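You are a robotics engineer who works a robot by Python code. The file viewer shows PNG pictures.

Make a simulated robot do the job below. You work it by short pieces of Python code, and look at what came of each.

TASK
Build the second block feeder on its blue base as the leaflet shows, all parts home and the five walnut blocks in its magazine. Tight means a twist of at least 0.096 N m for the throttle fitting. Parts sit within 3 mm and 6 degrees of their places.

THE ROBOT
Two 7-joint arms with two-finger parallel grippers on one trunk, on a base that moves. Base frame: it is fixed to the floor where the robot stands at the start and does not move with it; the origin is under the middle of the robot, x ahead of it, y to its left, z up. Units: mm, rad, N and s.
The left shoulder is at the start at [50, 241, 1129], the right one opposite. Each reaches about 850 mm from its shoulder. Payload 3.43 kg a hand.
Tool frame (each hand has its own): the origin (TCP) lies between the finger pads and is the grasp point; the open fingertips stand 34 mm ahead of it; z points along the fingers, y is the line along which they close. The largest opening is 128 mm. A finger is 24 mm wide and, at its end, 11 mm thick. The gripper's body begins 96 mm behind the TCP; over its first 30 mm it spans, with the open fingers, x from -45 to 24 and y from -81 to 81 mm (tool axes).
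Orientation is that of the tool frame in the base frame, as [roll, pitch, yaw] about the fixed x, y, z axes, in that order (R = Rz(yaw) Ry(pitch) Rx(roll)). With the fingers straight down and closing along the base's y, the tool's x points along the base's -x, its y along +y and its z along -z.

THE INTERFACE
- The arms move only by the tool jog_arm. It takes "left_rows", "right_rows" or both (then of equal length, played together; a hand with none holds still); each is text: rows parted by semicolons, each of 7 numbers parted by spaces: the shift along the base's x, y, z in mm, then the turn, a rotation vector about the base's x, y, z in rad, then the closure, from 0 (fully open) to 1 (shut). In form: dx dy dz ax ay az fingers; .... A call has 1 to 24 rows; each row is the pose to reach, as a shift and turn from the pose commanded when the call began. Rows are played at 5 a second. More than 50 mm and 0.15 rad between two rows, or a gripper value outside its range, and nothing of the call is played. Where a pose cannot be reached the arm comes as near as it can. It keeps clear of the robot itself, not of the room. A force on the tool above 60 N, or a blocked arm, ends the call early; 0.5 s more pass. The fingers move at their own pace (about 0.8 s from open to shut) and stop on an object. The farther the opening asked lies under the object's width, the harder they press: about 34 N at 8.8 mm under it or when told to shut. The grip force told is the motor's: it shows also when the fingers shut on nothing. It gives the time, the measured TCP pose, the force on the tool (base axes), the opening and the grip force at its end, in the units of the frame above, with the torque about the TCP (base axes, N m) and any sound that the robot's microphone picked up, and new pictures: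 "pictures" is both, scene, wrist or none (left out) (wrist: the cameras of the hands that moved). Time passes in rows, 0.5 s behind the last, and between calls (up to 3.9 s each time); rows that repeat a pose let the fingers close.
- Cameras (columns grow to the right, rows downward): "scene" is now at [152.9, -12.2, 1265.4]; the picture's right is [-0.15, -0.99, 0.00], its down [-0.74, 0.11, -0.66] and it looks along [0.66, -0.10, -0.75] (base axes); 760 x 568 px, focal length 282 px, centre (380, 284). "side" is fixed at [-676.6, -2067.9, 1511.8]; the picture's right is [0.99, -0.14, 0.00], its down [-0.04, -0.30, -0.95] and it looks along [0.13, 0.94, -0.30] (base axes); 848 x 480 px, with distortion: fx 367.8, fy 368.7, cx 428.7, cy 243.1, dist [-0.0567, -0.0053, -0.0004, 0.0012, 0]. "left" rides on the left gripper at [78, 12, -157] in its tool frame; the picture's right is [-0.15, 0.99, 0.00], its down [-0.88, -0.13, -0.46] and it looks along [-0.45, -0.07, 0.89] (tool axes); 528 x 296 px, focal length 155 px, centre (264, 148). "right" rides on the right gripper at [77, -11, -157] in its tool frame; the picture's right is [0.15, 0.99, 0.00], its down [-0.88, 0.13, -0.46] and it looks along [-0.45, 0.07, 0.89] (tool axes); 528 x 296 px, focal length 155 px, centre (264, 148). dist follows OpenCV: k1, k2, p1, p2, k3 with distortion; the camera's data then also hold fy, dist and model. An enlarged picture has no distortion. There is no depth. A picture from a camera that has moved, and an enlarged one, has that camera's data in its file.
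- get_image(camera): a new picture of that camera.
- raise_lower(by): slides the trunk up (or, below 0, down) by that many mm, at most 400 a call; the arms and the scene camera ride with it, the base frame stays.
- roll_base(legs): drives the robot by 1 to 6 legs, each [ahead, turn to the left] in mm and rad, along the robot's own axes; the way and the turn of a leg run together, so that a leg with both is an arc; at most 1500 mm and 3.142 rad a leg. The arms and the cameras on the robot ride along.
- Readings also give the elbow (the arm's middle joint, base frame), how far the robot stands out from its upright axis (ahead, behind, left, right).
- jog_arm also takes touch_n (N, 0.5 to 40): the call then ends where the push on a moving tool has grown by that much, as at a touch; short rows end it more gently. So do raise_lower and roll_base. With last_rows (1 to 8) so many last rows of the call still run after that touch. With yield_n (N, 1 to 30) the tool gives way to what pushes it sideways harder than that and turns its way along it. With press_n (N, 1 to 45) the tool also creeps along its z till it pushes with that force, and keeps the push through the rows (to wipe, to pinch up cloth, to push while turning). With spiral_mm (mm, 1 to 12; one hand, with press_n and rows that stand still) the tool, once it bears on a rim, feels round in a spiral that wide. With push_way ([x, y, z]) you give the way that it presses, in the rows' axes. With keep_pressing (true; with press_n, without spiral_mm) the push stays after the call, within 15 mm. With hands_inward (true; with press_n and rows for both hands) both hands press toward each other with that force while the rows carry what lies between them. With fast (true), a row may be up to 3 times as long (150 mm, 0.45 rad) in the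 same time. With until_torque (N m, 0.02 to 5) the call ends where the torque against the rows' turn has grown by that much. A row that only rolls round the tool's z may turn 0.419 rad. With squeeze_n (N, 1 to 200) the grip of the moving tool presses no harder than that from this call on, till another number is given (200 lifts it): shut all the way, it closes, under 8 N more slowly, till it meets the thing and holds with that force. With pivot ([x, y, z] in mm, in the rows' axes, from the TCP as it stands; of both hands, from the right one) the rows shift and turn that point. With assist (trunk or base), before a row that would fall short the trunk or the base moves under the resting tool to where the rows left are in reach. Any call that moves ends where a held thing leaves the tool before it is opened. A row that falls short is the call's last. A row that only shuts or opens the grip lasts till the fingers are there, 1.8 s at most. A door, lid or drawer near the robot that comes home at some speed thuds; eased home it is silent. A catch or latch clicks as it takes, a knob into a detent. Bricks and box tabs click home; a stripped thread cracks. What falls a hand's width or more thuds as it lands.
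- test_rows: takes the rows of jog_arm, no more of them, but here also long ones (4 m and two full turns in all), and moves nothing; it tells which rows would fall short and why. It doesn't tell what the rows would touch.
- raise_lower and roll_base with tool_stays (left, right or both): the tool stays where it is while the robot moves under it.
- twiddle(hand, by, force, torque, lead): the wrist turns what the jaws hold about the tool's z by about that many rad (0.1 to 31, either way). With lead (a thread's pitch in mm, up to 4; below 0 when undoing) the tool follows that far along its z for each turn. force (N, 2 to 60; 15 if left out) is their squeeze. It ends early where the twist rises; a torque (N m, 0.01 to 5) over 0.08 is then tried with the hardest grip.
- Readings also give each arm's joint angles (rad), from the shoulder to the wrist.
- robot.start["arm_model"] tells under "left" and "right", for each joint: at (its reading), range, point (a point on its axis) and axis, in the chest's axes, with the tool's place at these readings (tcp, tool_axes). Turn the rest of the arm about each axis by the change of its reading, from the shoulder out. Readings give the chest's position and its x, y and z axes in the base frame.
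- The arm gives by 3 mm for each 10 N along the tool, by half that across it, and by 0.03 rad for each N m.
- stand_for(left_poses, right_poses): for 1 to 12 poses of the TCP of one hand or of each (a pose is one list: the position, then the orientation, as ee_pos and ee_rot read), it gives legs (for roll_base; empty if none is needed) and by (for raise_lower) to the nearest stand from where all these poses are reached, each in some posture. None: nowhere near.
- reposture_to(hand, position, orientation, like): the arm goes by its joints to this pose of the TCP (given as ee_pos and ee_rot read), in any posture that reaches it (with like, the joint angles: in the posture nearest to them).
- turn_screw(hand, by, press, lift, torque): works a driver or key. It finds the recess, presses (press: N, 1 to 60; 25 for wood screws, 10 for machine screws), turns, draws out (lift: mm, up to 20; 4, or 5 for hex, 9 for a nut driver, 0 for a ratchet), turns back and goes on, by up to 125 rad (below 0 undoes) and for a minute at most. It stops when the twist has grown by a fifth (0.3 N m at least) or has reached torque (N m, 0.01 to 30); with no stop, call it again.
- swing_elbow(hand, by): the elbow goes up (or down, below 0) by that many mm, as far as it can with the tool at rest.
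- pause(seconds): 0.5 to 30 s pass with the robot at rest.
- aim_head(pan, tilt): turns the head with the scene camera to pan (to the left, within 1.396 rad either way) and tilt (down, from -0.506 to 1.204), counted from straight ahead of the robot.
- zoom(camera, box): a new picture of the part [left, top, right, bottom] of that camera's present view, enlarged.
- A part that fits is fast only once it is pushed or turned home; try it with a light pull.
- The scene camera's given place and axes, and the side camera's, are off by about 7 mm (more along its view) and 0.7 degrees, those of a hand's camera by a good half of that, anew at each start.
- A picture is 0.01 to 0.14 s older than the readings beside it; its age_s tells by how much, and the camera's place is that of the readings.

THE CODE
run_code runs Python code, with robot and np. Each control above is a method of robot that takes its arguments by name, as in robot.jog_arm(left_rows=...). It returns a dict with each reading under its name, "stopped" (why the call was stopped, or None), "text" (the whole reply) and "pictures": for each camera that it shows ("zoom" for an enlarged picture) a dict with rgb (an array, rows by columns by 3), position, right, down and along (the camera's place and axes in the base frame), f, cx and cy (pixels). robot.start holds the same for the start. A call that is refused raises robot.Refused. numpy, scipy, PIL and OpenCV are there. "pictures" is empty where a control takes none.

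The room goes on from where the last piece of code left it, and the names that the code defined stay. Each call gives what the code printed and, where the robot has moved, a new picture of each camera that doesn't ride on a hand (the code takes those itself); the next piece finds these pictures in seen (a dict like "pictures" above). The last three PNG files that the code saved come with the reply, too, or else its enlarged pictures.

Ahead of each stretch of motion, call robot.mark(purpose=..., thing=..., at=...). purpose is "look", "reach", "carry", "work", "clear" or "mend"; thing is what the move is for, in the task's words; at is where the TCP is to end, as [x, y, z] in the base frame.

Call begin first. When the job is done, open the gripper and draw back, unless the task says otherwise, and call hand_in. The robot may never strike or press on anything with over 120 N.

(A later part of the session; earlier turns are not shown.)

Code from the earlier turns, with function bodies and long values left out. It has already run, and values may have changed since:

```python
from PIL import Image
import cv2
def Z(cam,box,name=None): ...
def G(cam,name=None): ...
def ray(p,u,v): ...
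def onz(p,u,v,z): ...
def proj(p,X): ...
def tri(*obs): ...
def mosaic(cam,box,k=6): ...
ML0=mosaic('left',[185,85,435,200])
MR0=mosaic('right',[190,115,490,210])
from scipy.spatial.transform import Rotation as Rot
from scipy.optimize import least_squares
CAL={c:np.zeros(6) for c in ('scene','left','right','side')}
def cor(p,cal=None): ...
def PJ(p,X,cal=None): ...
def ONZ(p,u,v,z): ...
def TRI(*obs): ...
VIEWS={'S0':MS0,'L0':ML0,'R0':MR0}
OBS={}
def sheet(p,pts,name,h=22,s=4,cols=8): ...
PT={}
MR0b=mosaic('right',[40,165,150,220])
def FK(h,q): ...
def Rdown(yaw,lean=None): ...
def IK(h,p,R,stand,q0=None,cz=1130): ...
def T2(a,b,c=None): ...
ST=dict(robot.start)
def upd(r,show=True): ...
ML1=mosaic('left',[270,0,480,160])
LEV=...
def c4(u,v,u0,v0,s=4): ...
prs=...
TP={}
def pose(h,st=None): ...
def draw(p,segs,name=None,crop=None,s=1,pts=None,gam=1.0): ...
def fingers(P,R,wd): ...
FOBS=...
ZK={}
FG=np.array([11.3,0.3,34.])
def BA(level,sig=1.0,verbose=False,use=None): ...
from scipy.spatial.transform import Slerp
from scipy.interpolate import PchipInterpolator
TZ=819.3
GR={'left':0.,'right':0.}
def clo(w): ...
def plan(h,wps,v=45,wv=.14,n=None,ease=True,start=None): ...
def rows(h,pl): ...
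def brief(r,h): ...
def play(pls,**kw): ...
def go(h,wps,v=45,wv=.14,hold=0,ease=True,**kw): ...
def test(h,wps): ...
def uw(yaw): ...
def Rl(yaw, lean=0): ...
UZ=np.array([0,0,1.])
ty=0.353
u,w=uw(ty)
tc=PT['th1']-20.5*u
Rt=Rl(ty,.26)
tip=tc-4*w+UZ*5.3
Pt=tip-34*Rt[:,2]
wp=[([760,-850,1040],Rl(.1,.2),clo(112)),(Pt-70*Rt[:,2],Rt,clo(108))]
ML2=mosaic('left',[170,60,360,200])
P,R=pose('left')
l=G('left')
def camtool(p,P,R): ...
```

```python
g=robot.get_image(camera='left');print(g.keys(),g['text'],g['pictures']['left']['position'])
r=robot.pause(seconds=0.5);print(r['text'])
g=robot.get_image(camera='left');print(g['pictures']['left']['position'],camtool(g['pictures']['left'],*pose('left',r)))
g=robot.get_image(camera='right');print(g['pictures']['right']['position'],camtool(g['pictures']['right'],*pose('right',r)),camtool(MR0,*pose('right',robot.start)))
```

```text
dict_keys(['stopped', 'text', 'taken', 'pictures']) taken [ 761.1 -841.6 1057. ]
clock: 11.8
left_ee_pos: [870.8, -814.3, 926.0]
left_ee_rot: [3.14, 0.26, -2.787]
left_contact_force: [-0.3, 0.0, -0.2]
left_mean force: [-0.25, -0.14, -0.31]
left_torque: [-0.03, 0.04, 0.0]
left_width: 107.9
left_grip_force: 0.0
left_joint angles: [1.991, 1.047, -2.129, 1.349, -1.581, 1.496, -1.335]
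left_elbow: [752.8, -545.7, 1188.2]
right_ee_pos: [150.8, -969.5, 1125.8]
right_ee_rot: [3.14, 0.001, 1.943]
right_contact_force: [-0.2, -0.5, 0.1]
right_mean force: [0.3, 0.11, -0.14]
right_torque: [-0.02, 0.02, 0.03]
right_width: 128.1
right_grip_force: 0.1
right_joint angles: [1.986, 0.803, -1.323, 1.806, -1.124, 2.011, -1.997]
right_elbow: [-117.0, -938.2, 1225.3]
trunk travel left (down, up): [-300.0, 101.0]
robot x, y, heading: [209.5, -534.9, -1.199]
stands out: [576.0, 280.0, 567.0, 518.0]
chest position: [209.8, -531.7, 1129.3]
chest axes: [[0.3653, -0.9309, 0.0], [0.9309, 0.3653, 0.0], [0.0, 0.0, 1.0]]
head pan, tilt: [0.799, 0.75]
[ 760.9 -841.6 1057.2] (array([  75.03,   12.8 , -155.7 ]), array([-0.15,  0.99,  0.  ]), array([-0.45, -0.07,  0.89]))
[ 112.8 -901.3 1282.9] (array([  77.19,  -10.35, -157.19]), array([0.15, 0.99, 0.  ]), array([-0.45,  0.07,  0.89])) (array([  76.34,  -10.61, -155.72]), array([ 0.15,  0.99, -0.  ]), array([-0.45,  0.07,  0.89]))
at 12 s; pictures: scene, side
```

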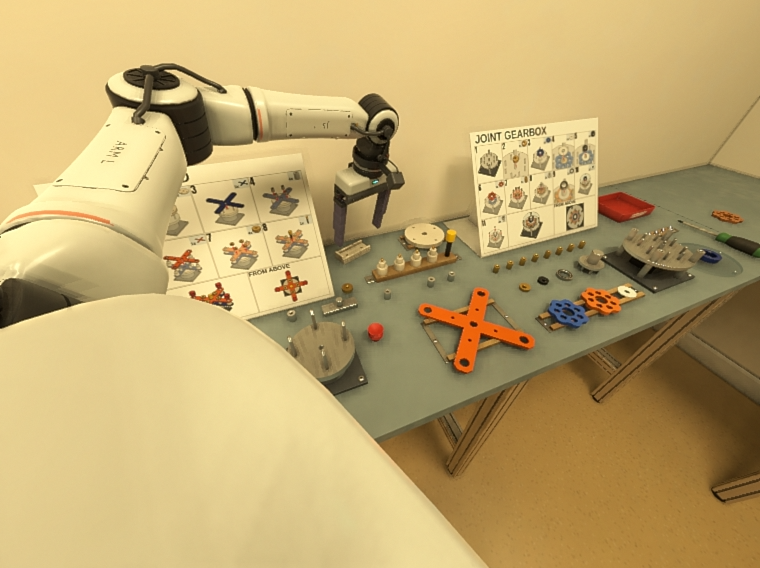

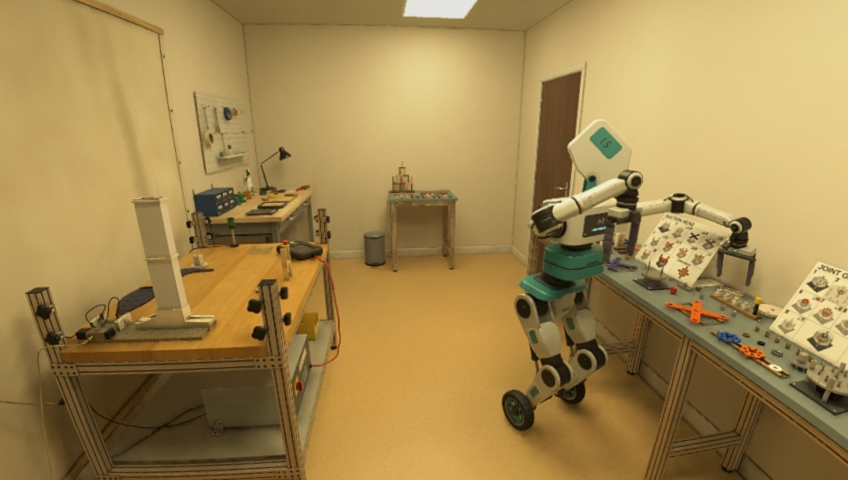

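```python
upd(r,False)
MNT={'left':np.array([77.6,12.4,-156.6]),'right':np.array([77.,-10.7,-156.8])}
def camR(p):
    U,_,Vt=np.linalg.svd(np.array([p['right'],p['down'],p['along']],float).T);return U@Vt
MR_={'left':pose('left',robot.start)[1].T@camR(ML0),'right':pose('right',robot.start)[1].T@camR(MR0)}
MR_['left']=Rot.from_matrix([MR_['left'],pose('left')[1].T@camR(ML2)]).mean().as_matrix()
def fix(p,P,R):
    h=p['cam'];p['tool']=(P,R)
    if 'given' not in p: p['given']=(np.array(p['position']),camR(p))
    p['position']=.8*(P+R@MNT[h])+.2*p['given'][0]
    Rm=Rot.from_matrix([p['given'][1],R@MR_[h]]).mean().as_matrix();p['right'],p['down'],p['along']=Rm.T
    return p
def toolview(p):
    """the same picture with the camera's place in the tool frame"""
    q=dict(p);h=p['cam'];q['position']=MNT[h];q['right'],q['down'],q['along']=MR_[h].T;return q
fix(ML0,*pose('left',robot.start));fix(MR0,*pose('right',robot.start));fix(MR0b,*pose('right',robot.start))
fix(ML1,np.array([428.2,-913.4,1163.4]),Rot.from_euler('xyz',[3.141,0,1.946]).as_matrix());fix(ML2,*pose('left'))
_m=mosaic
def mos(cam,box,k=6):
    p=_m(cam,box,k)
    if cam in MNT: fix(p,*pose(cam));p['width']=ST[cam+'_width']
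    return p
I3=np.eye(3);O3=np.zeros(3)
FOBS=[(toolview(f[0]),O3,I3,*f[3:]) if f[0]['cam']!='scene' else f for f in FOBS]
ML2b=mos('left',[60,0,480,135],4);Image.fromarray(ML2b['rgb']).save('a.png')
Image.fromarray(cv2.resize(ML2['rgb'][250:560,270:900],None,fx=2,fy=2,interpolation=cv2.INTER_CUBIC)).save('b.png')
```

```text
at 12 s; pictures: a.png, b.png
```

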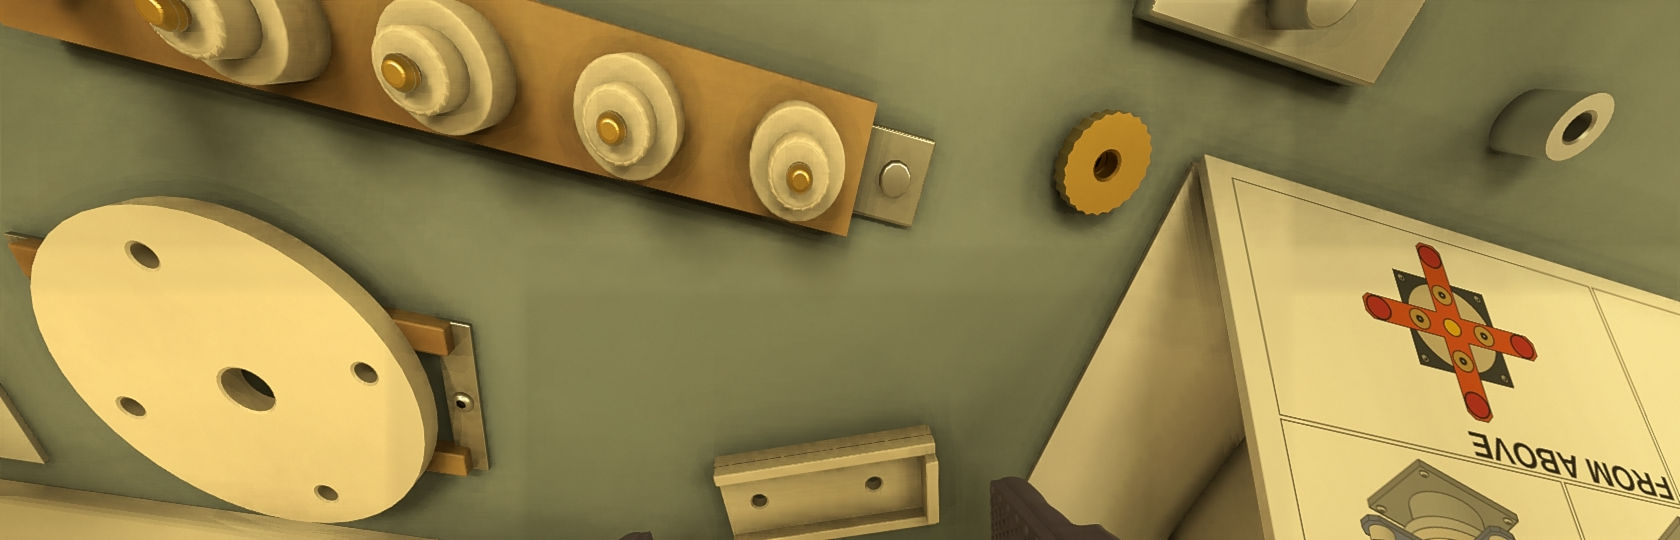

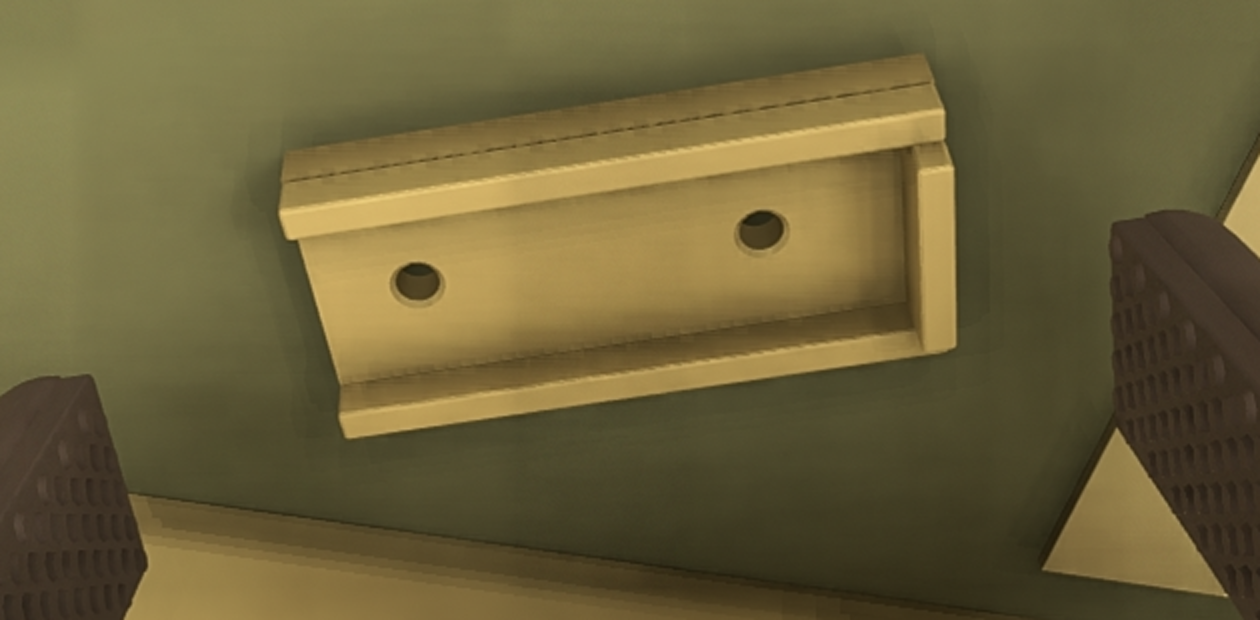

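```python
def conv(p,q,u,v):
    s=q['f']/p['f'];return ((u+.5-p['cx'])*s+q['cx']-.5,(v+.5-p['cy'])*s+q['cy']-.5)
VIEWS['L2']=ML2
OBS['L2']={k:conv(ML2b,ML2,*v) for k,v in dict(nut2=(1106,164),rs=(896,179),ds=(461,403),dc=(246,389),d3=(364,373),d1=(326,493)).items()}
OBS['L2'].update(th1=c4(762,232,270,250,2),th2=c4(418,284,270,250,2))
for n,q in dict(nl_bot=(923,55),nl_top=(944,110),nr_top=(279,212),nr_bot=(287,152),fr_out=(346,438),stop_no=(953,168),stop_fo=(957,347)).items():
    OBS['L2'][n]=c4(*q,270,250,2);OBS['S1'][n]=c4(*prs[n][0],310,160);OBS['L1'][n]=c4(*prs[n][1],820,450)
for (sx,sy),uv in {(1,1):(1112,222),(-1,1):(1114,412),(1,-1):(92,375),(-1,-1):(148,565)}.items(): FOBS.append((toolview(ML2),O3,I3,107.9,sx,sy,c4(*uv,270,250,2)))
DVS={'scene':np.array([1,1,1,.0012,.0012,.0012]),'left':np.array([.5,.5,.5,.0012,.0012,.0012])};DVS['right']=DVS['left']
DV={}
def BA(level,sig=1.0,verbose=False,use=None):
    cams=['scene','left','right']
    vs=[v for v in OBS if use is None or v in use]
    names=sorted({n for v in vs for n in OBS[v] if sum(n in OBS[w] for w in vs)>1})
    X0=np.array([TRI(*[(VIEWS[v],*OBS[v][n]) for v in vs if n in OBS[v]])[0] for n in names]);ix={n:i for i,n in enumerate(names)}
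    pri={'scene':np.array([4,4,7,.008,.008,.008]),'left':np.array([2.3,2.3,4,.0045,.0045,.0045])};pri['right']=pri['left']
    o=21+6*len(vs)
    VD={v:([n for n in OBS[v] if n in ix]) for v in vs}
    dvs=np.array([DVS[VIEWS[v]['cam']] for v in vs])
    RC={v:camR(VIEWS[v]) for v in vs};FR=[camR(f[0]) for f in FOBS]
    def pj(p,R,c,X):
        Y=(np.atleast_2d(X)-p['position']-R@c[:3])@(R@Rot.from_rotvec(c[3:]).as_matrix())
        return Y[:,:2]/Y[:,2:]*p['f']+[p['cx']-.5,p['cy']-.5]
    def res(x,rep=False):
        cal={c:x[6*i:6*i+6] for i,c in enumerate(cams)};fg=x[18:21];dv=x[21:o].reshape(-1,6);X=x[o:].reshape(-1,3);r=[]
        for j,v in enumerate(vs):
            ns=VD[v]
            if not ns: continue
            c=VIEWS[v]['cam']
            e=pj(VIEWS[v],RC[v],cal[c]+dv[j],X[[ix[n] for n in ns]])-np.array([OBS[v][n] for n in ns])
            if rep: print(v,'rms',e.std().round(2),'dv',dv[j,:3],dv[j,3:]*1000,{n:k.round(1).tolist() for n,k in zip(ns,e) if np.abs(k).max()>2});DV[v]=dv[j].copy()
            r.append(e.ravel()/sig)
        fe=np.array([pj(p,Rc,cal[p['cam']],P+R@np.array([sx*fg[0],sy*(wd/2+fg[1]),fg[2]]))[0]-uv for (p,P,R,wd,sx,sy,uv),Rc in zip(FOBS,FR)])
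        if rep: print('fingers',fg,fe.round(1).tolist())
        r.append((fe/np.array([[6. if f[0]['cam']=='scene' else 1.5] for f in FOBS])).ravel());r.append((fg-[11.5,.3,34])/[1,1,.5])
        r.append((dv/dvs).ravel())
        for c in cams:r.append(cal[c]/pri[c])
        for g in level:
            z=np.array([X[ix[n],2] for n in g if n in ix])
            if len(z)>1:r.append((z-z.mean())/.2)
        for n,(z,s) in ZK.items():
            if n in ix:r.append([(X[ix[n],2]-z)/s])
        return np.concatenate(r)
    s=least_squares(res,np.concatenate([CAL[c] for c in cams]+[FG,np.zeros(6*len(vs)),X0.ravel()]),x_scale='jac',loss='soft_l1',f_scale=2,max_nfev=25)
    for i,c in enumerate(cams):CAL[c]=s.x[6*i:6*i+6]
    FG[:]=s.x[18:21]
    PT.update(zip(names,s.x[o:].reshape(-1,3)))
    sd=np.sqrt(np.diag(np.linalg.pinv(s.jac.T@s.jac)))
    res(s.x,True)
    for i,c in enumerate(cams):print(c,CAL[c][:3],CAL[c][3:]*1000,'sd',sd[6*i:6*i+3],sd[6*i+3:6*i+6]*1000)
    for n in names:
        if verbose is True or (verbose and n in verbose):print(n,PT[n],sd[o:].reshape(-1,3)[ix[n]])
LEV+=[['nl_bot','nr_bot'],['nl_top','nr_top','fr_out'],['stop_no','stop_fo']]
BA(LEV,verbose=['T1','T2','C1','A1','th1','th2','ch1','ch2','fk']+list(prs))
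```

```text
S0 rms 0.28 dv [ 0.73 -0.32 -0.39] [-0.11  0.23 -0.3 ] {}
L0 rms 0.43 dv [ 0.01 -0.01 -0.15] [-0.57 -0.31 -0.72] {}
R0 rms 0.37 dv [0.14 0.02 0.23] [-0.19  0.07  1.1 ] {}
S1 rms 0.39 dv [-0.06 -0.23  0.13] [ 0.58 -0.06 -0.06] {}
L1 rms 0.46 dv [ 0.11 -0.02 -0.2 ] [ 0.24  1.18 -0.22] {}
R0b rms 0.22 dv [0.08 0.07 0.04] [ 0.08  0.4  -0.12] {}
L2 rms 0.33 dv [-0.17 -0.36  0.01] [ 0.58 -0.31  0.13] {}
fingers [11.41  0.66 33.82] [[-0.1, 0.8], [0.7, 1.0], [-0.1, 0.1], [-0.5, -1.8], [0.4, -0.2], [0.4, -2.1], [-0.2, -0.6], [-1.3, 2.8], [-2.2, 0.4], [-1.2, -0.7], [1.2, -1.4], [-0.5, 6.3], [-1.5, -0.0], [0.2, 4.4], [0.8, -0.2], [0.3, -2.8]]
scene [ 4.06  5.16 -2.71] [ 7.71 -2.59 -4.34] sd [1.02 0.8  0.88] [1.86 1.69 1.37]
left [-4.25 -0.37  2.28] [-1.95  4.62  9.67] sd [0.38 0.43 1.01] [1.72 1.67 1.19]
right [-3.34 -2.99 -2.73] [2.71 0.52 3.43] sd [0.33 0.53 1.05] [1.92 1.22 1.24]
A1 [574.35 498.14 842.02] [1.27 1.75 1.39]
C1 [591.78 348.54 842.02] [1.2  1.31 1.38]
T1 [588.24 150.12 842.  ] [1.14 0.87 1.38]
T2 [587.53  99.93 842.01] [1.13 0.8  1.38]
ch1 [631.74   1.22 828.5 ] [1.09 0.83 1.23]
ch2 [ 619.99 -130.63  828.5 ] [1.04 0.73 1.23]
fk [ 724.18 -712.63  848.38] [0.81 0.55 1.2 ]
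fr_out [ 934.41 -835.67  836.62] [1.13 0.61 1.28]
nl_bot [ 866.61 -765.27  820.9 ] [0.93 0.61 1.3 ]
nl_top [ 866.42 -765.45  836.57] [0.92 0.6  1.27]
nr_bot [ 897.28 -849.31  820.89] [1.04 0.6  1.31]
nr_top [ 897.4  -849.21  836.61] [1.03 0.58 1.28]
stop_fo [ 898.94 -753.37  842.28] [0.99 0.63 1.25]
stop_no [ 871.48 -763.6   842.21] [0.93 0.6  1.24]
th1 [ 893.58 -781.75  828.48] [0.96 0.61 1.23]
th2 [ 910.73 -828.6   828.49] [1.   0.6  1.23]
at 12 s; pictures: none, as the robot has not moved
```

```python
TZ=820.7
d=PT['th1']-PT['th2'];ty=np.arctan2(-d[0],d[1]);u,w=uw(ty);tc=PT['th1']-20.6*u;tc[2]=TZ
Rt=Rl(ty,.26);Pt=tc-4*w+UZ*5.2-34*Rt[:,2];print(ty,Pt)
pl=plan('left',[(Pt,Rt,clo(106))],v=25)
r=play({'left':pl+[(Pt,Rt,clo(78))]*2})
ML3=mos('left',[190,90,350,190]);Image.fromarray(ML3['rgb']).save('a.png')
```

```text
0.3507685036941236 [ 888.7  -805.47  858.76]
t=13.5 left pos [ 886.2 -807.   876.1] rot [3.104, 0.262, -2.797] F [-1.8, 3.8, 32.5] T [1.51, 0.65, 0.13] w 78.9 g 2.5 q [1.862, 1.028, -2.135, 1.258, -1.581, 1.403, -1.388] elbow [754.4, -554.4, 1165.6] chest [206.3, -531.2, 1128.5] stopped: None
   >> left joints allow a turn about the tool's z of: [1.571, -4.363]
   err [-2.5  -1.53 17.34] [34.83 10.49  3.53] rows 7
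at 14 s; pictures: scene, side, a.png
```

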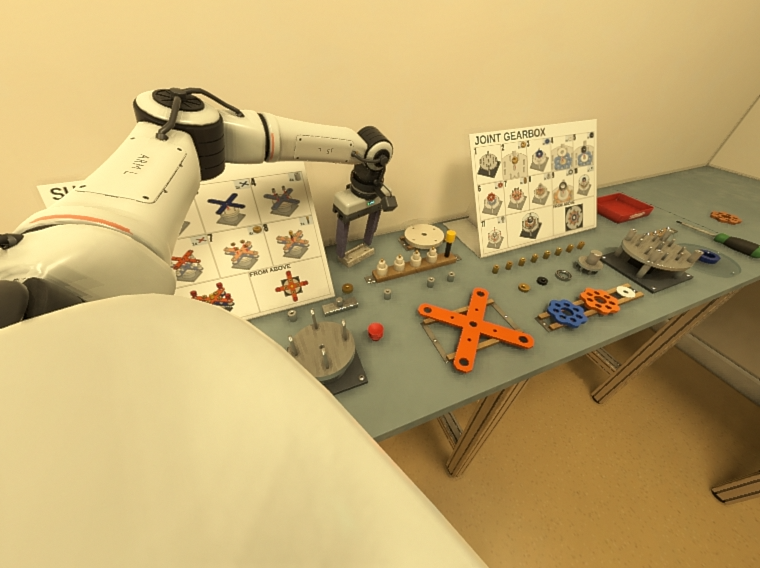

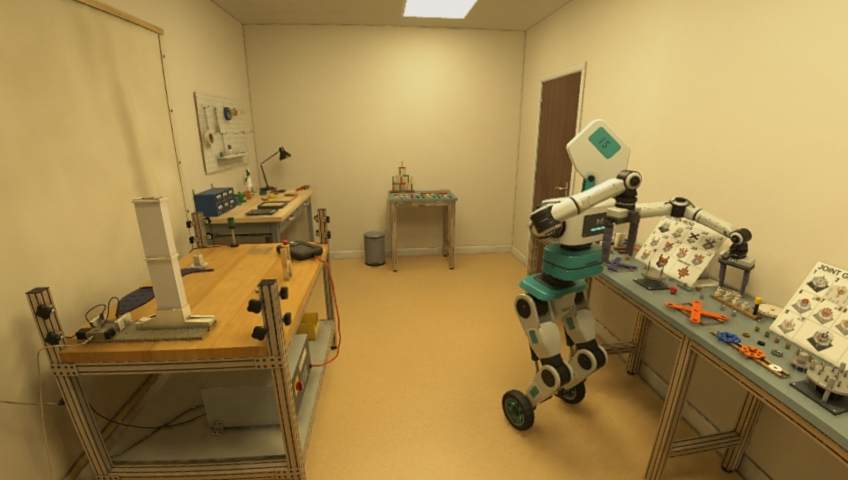

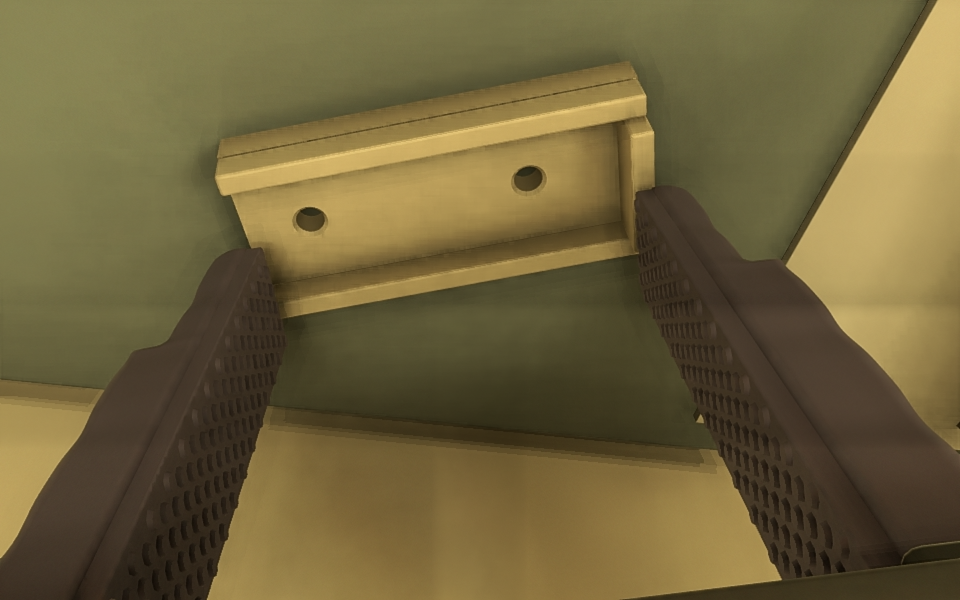

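```python
def rows(h,pl,base=None):
    P0,R0=base or pose(h)
    return '; '.join(' '.join(['%.2f'%x for x in p-P0]+['%.4f'%x for x in Rot.from_matrix(R@R0.T).as_rotvec()]+['%.3f'%c]) for p,R,c in pl)
robot.mark(purpose='mend',thing='tray (step 2)',at=Pt.tolist())
up=Pt-23*Rt[:,2]
pl=[(Pt-14*Rt[:,2],Rt,clo(78)),(up,Rt,clo(78)),(up,Rt,clo(78)),(up,Rt,clo(108))]
r=upd(robot.jog_arm(left_rows=rows('left',pl,(Pt,Rt))),False);GR['left']=clo(108);brief(r,'left');print(up)
ML3=mos('left',[190,90,350,190]);P,R=pose('left')
draw(ML3,fingers(P,R,ST['left_width']),'a.png',pts=[PT[k] for k in ['th1','th2','nl_bot','nl_top','nr_bot','nr_top','fr_out','stop_no','stop_fo']]);
```

```text
t=15.1 left pos [ 884.2 -808.6  879.8] rot [-3.139, 0.256, -2.791] F [-0.3, -0.6, -0.1] T [0.0, 0.04, 0.0] w 107.9 g 0.0 q [1.892, 1.07, -2.126, 1.328, -1.611, 1.395, -1.353] elbow [756.5, -541.9, 1172.1] chest [209.8, -533.1, 1129.6] stopped: None
   >> left joints allow a turn about the tool's z of: [1.571, -4.363]
[ 883.14 -807.5   880.98]
at 15 s; pictures: scene, side, a.png
```

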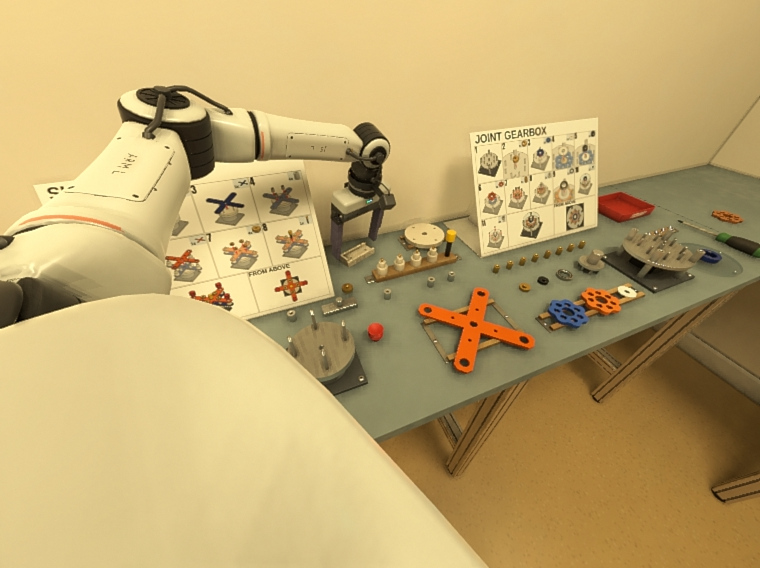

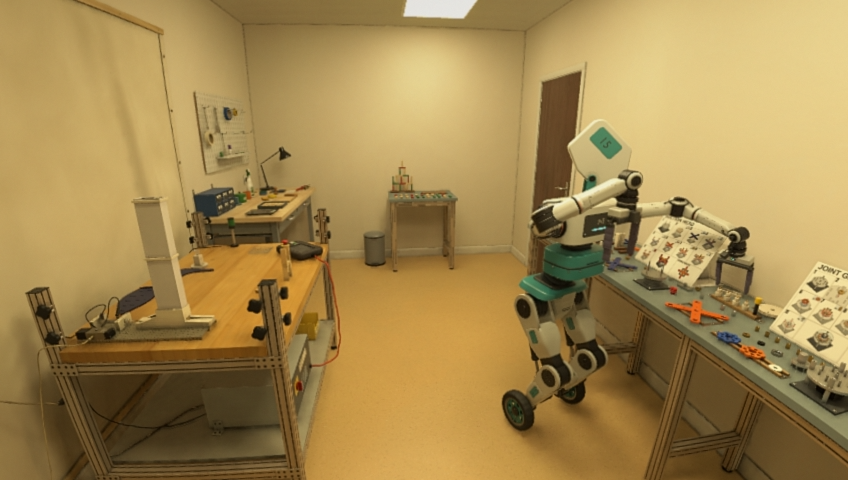

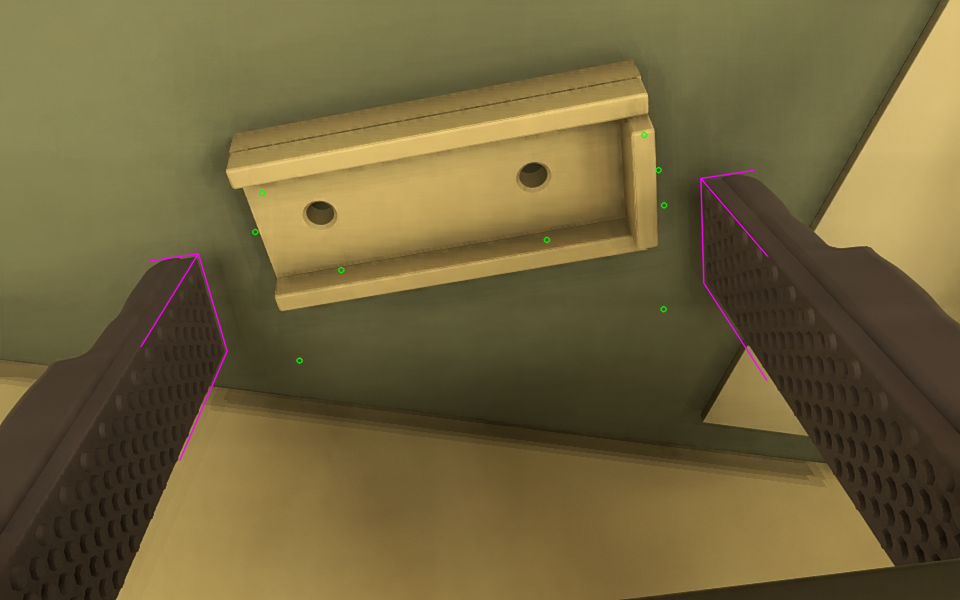

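```python
a=ONZ(ML3,534,176,TZ+8);b=ONZ(ML3,320,214,TZ+8);print(a,b,np.linalg.norm(a-b))
e1=ONZ(ML3,647,94,TZ+16);e2=ONZ(ML3,226,171,TZ+16);print(e1,e2,np.linalg.norm(e1-e2))
d=e1-e2;ty=np.arctan2(-d[0],d[1]);u,w=uw(ty);tc=a-20.6*u;tc[2]=TZ
Rt=Rl(ty,.26);Pt=tc-4*w+UZ*5.2-34*Rt[:,2];print(ty,Pt)
robot.mark(purpose='reach',thing='tray (step 2)',at=Pt.tolist())
r=go('left',[(Pt,Rt,clo(108))],v=10,touch_n=6)
ML4=mos('left',[190,110,350,200]);P,R=pose('left')
draw(ML4,fingers(P,R,ST['left_width']),'a.png',pts=[a,b,e1,e2]);
```

```text
[ 877.16 -789.37  828.7 ] [ 895.59 -835.38  828.7 ] 49.56822511033882
[ 850.04 -774.    836.7 ] [ 882.95 -856.21  836.7 ] 88.55185318193246
0.3806663132546457 [ 872.98 -813.23  858.76]
t=16.6 left pos [ 872.3 -811.   858.3] rot [3.139, 0.26, -2.762] F [0.0, 0.5, -0.6] T [0.02, 0.0, 0.0] w 107.9 g 0.0 q [1.843, 1.044, -2.129, 1.337, -1.618, 1.363, -1.276] elbow [757.0, -553.2, 1166.5] chest [209.8, -533.1, 1129.6] stopped: None
   >> left joints allow a turn about the tool's z of: [1.571, -4.189]
   err [-0.68  2.23 -0.46] [ 2.33  0.93 -0.41] rows 4
at 17 s; pictures: scene, side, a.png
```

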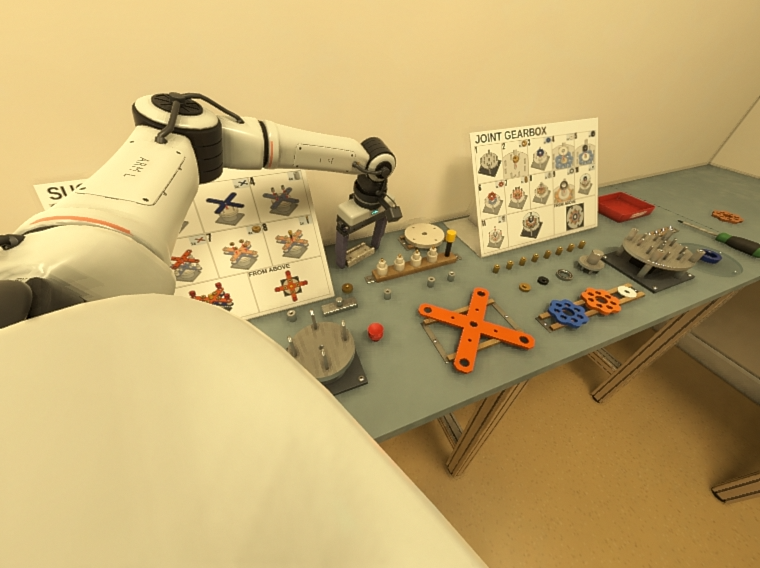

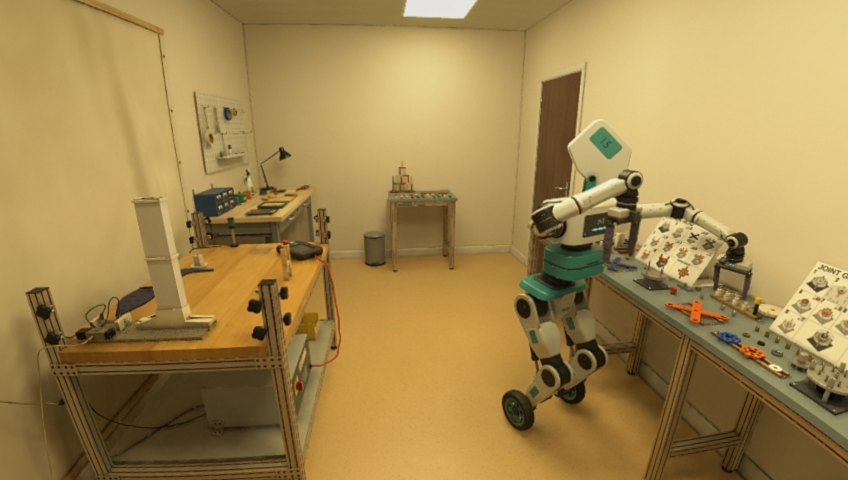

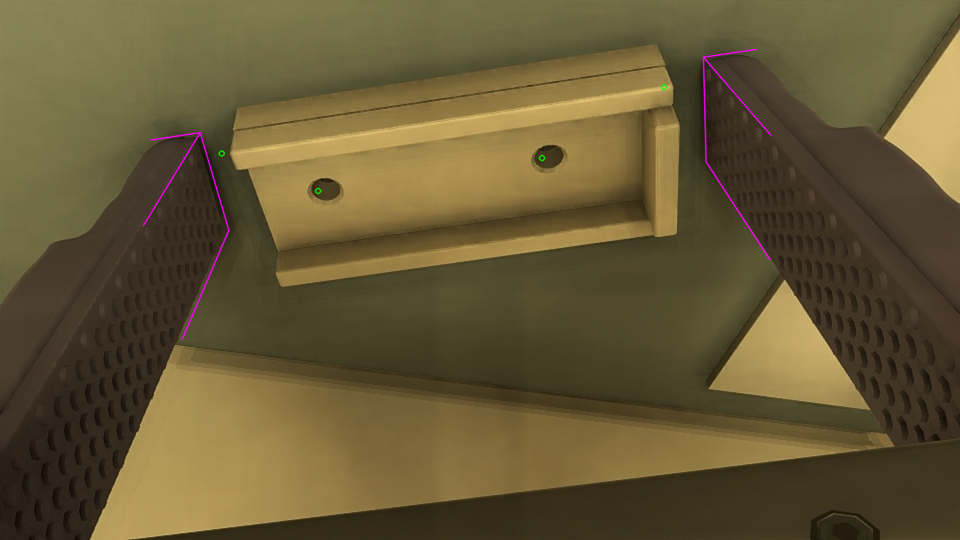

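```python
r=upd(robot.jog_arm(left_rows='0 0 0 0 0 0 %.3f'%clo(76),squeeze_n=20),False);GR['left']=clo(76);brief(r,'left')
ML4=mos('left',[190,110,350,200]);P,R=pose('left')
draw(ML4,fingers(P,R,ST['left_width']),'a.png',pts=[a,b,e1,e2]);
```

```text
t=17.8 left pos [ 872.2 -811.1  858.3] rot [3.139, 0.26, -2.762] F [0.1, 0.0, -0.7] T [0.0, 0.0, 0.02] w 89.7 g 18.8 q [1.843, 1.044, -2.129, 1.337, -1.618, 1.363, -1.276] elbow [757.0, -553.2, 1166.5] chest [209.9, -533.1, 1129.6] stopped: None
   >> left joints allow a turn about the tool's z of: [1.571, -4.189]
at 18 s; pictures: scene, side, a.png
```

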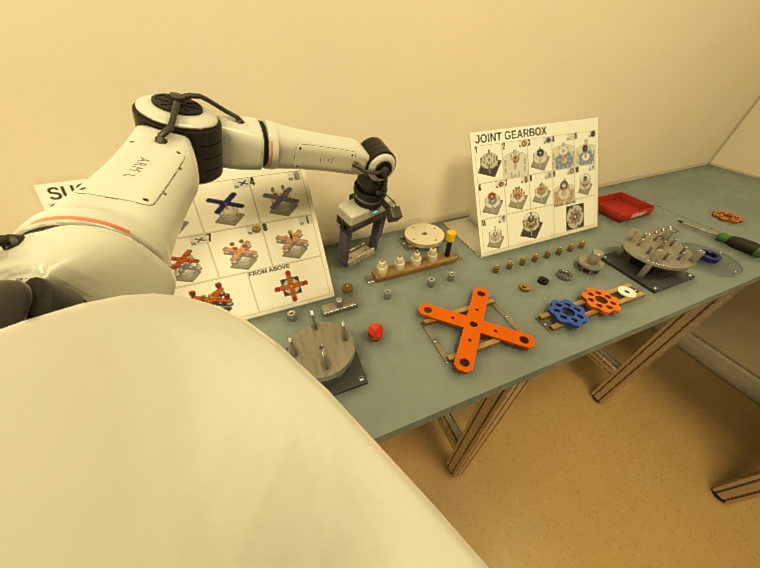

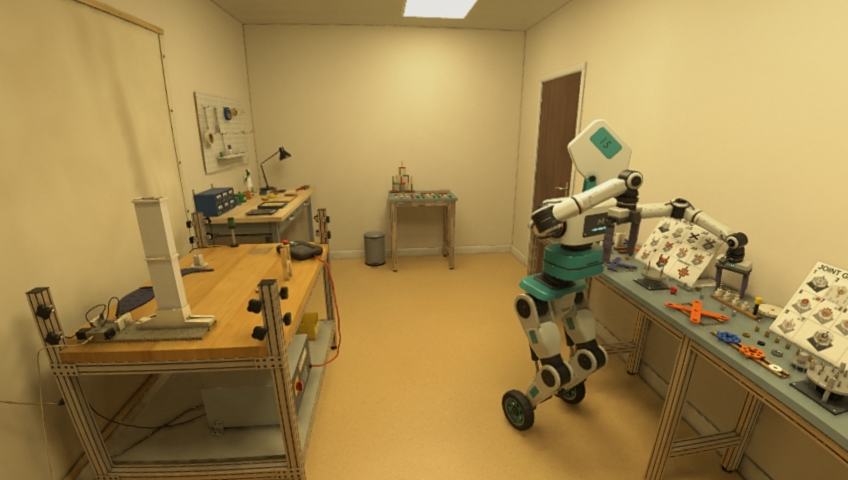

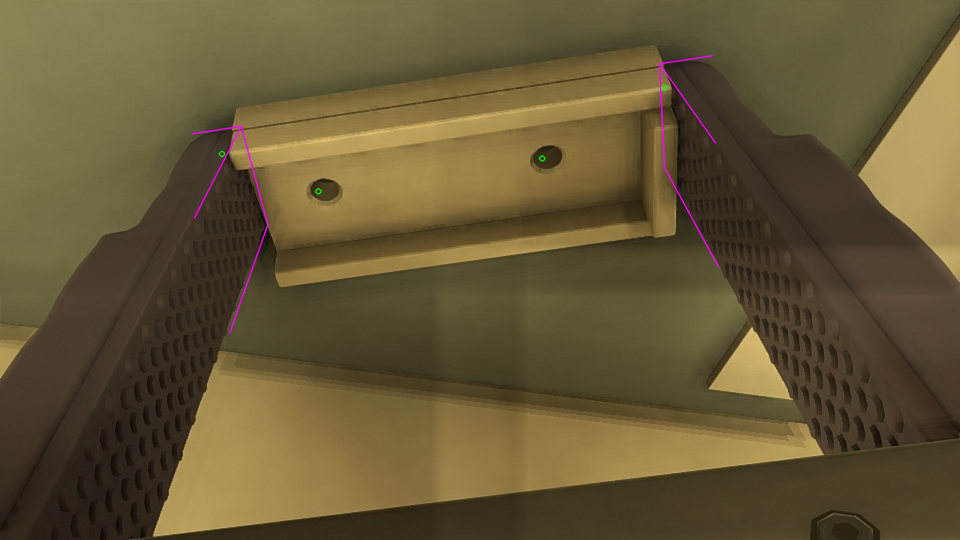

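```python
P,R=pose('left');TRAY0=(ML4,P.copy(),R.copy())
robot.mark(purpose='carry',thing='tray (step 2)',at=[588,123,871])
r=go('left',[(P-65*R[:,2],R),([770,-828,1025],Rl(.7,.26)),([523,-786,1060],Rl(1.68,.26))])
if not r['stopped'] and 88<ST['left_width']<91:
    r=upd(robot.roll_base(legs=[[-475,0],[0,1.449],[219,0]]),False)
    r=upd(robot.aim_head(pan=0.0,tilt=0.98))
```

```text
t=21.5 left pos [ 525.8 -787.1 1061.6] rot [-3.138, 0.263, -1.461] F [-1.9, -0.8, 0.2] T [-0.03, 0.0, -0.02] w 89.6 g 18.7 q [2.337, 0.702, -2.014, 1.848, -0.831, 1.712, 0.744] elbow [692.5, -592.8, 1295.0] chest [209.9, -533.1, 1129.6] stopped: None
   >> left joints allow a turn about the tool's z of: [3.84, -2.618]
   err [ 2.8 -1.1  1.6] [ 3.36 -3.12 -0.34] rows 13
clock: 30.5
left_ee_pos: [536.4, 249.1, 1062.0]
left_ee_rot: [-3.138, 0.263, 0.008]
left_contact_force: [-0.2, -1.1, -0.3]
left_torque: [0.0, -0.02, 0.0]
left_width: 89.6
left_grip_force: 18.6
left_joint angles: [2.337, 0.703, -2.014, 1.852, -0.831, 1.712, 0.745]
left_elbow: [364.7, 433.9, 1296.7]
right_ee_pos: [680.9, -142.3, 1126.5]
right_ee_rot: [3.14, 0.0, -2.871]
right_contact_force: [0.3, 0.4, 0.5]
right_torque: [0.02, -0.04, 0.01]
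right_width: 128.1
right_grip_force: 0.1
right_joint angles: [1.984, 0.803, -1.323, 1.806, -1.126, 2.011, -1.997]
right_elbow: [622.6, -405.1, 1223.8]
trunk travel left (down, up): [-300.0, 101.0]
robot x, y, heading: [249.7, -38.6, 0.269]
stands out: [488.0, 280.0, 497.0, 518.0]
chest position: [250.7, -39.2, 1129.4]
chest axes: [[0.9629, 0.2697, 0.0], [-0.2697, 0.9629, 0.0], [0.0, 0.0, 1.0]]
head pan, tilt: [0.002, 0.977]
at 31 s; pictures: scene, side
```

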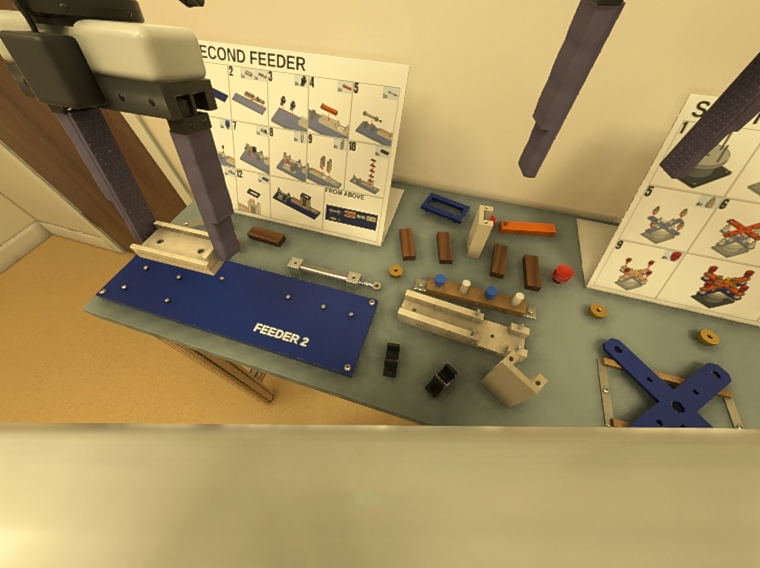

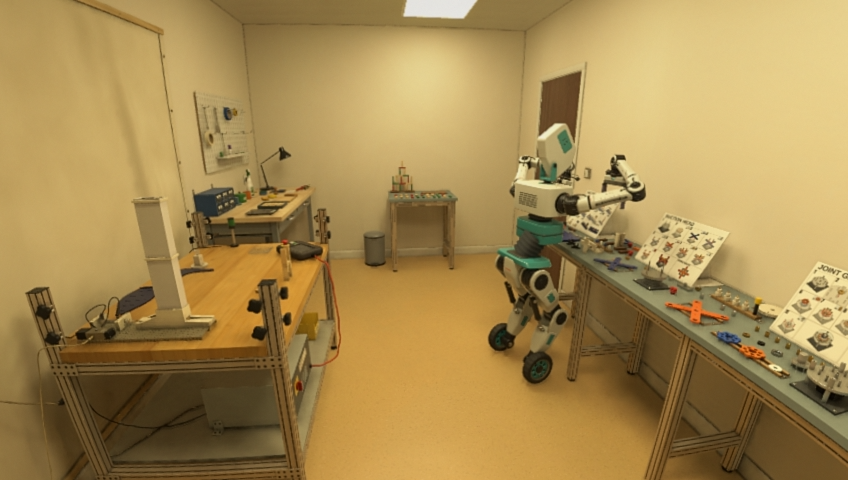

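```python
MLF=mos('scene',[220,55,410,240]);Image.fromarray(MLF['rgb']).save('a.png')
MS2=mos('scene',[85,180,600,420])
Image.fromarray(MS2['rgb'][250:1250,0:1900]).resize((1520,800),Image.LANCZOS).save('b.png')
Image.fromarray(MS2['rgb'][0:1440,1650:3090]).save('c.png')
```

```text
at 31 s; pictures: a.png, b.png, c.png
```

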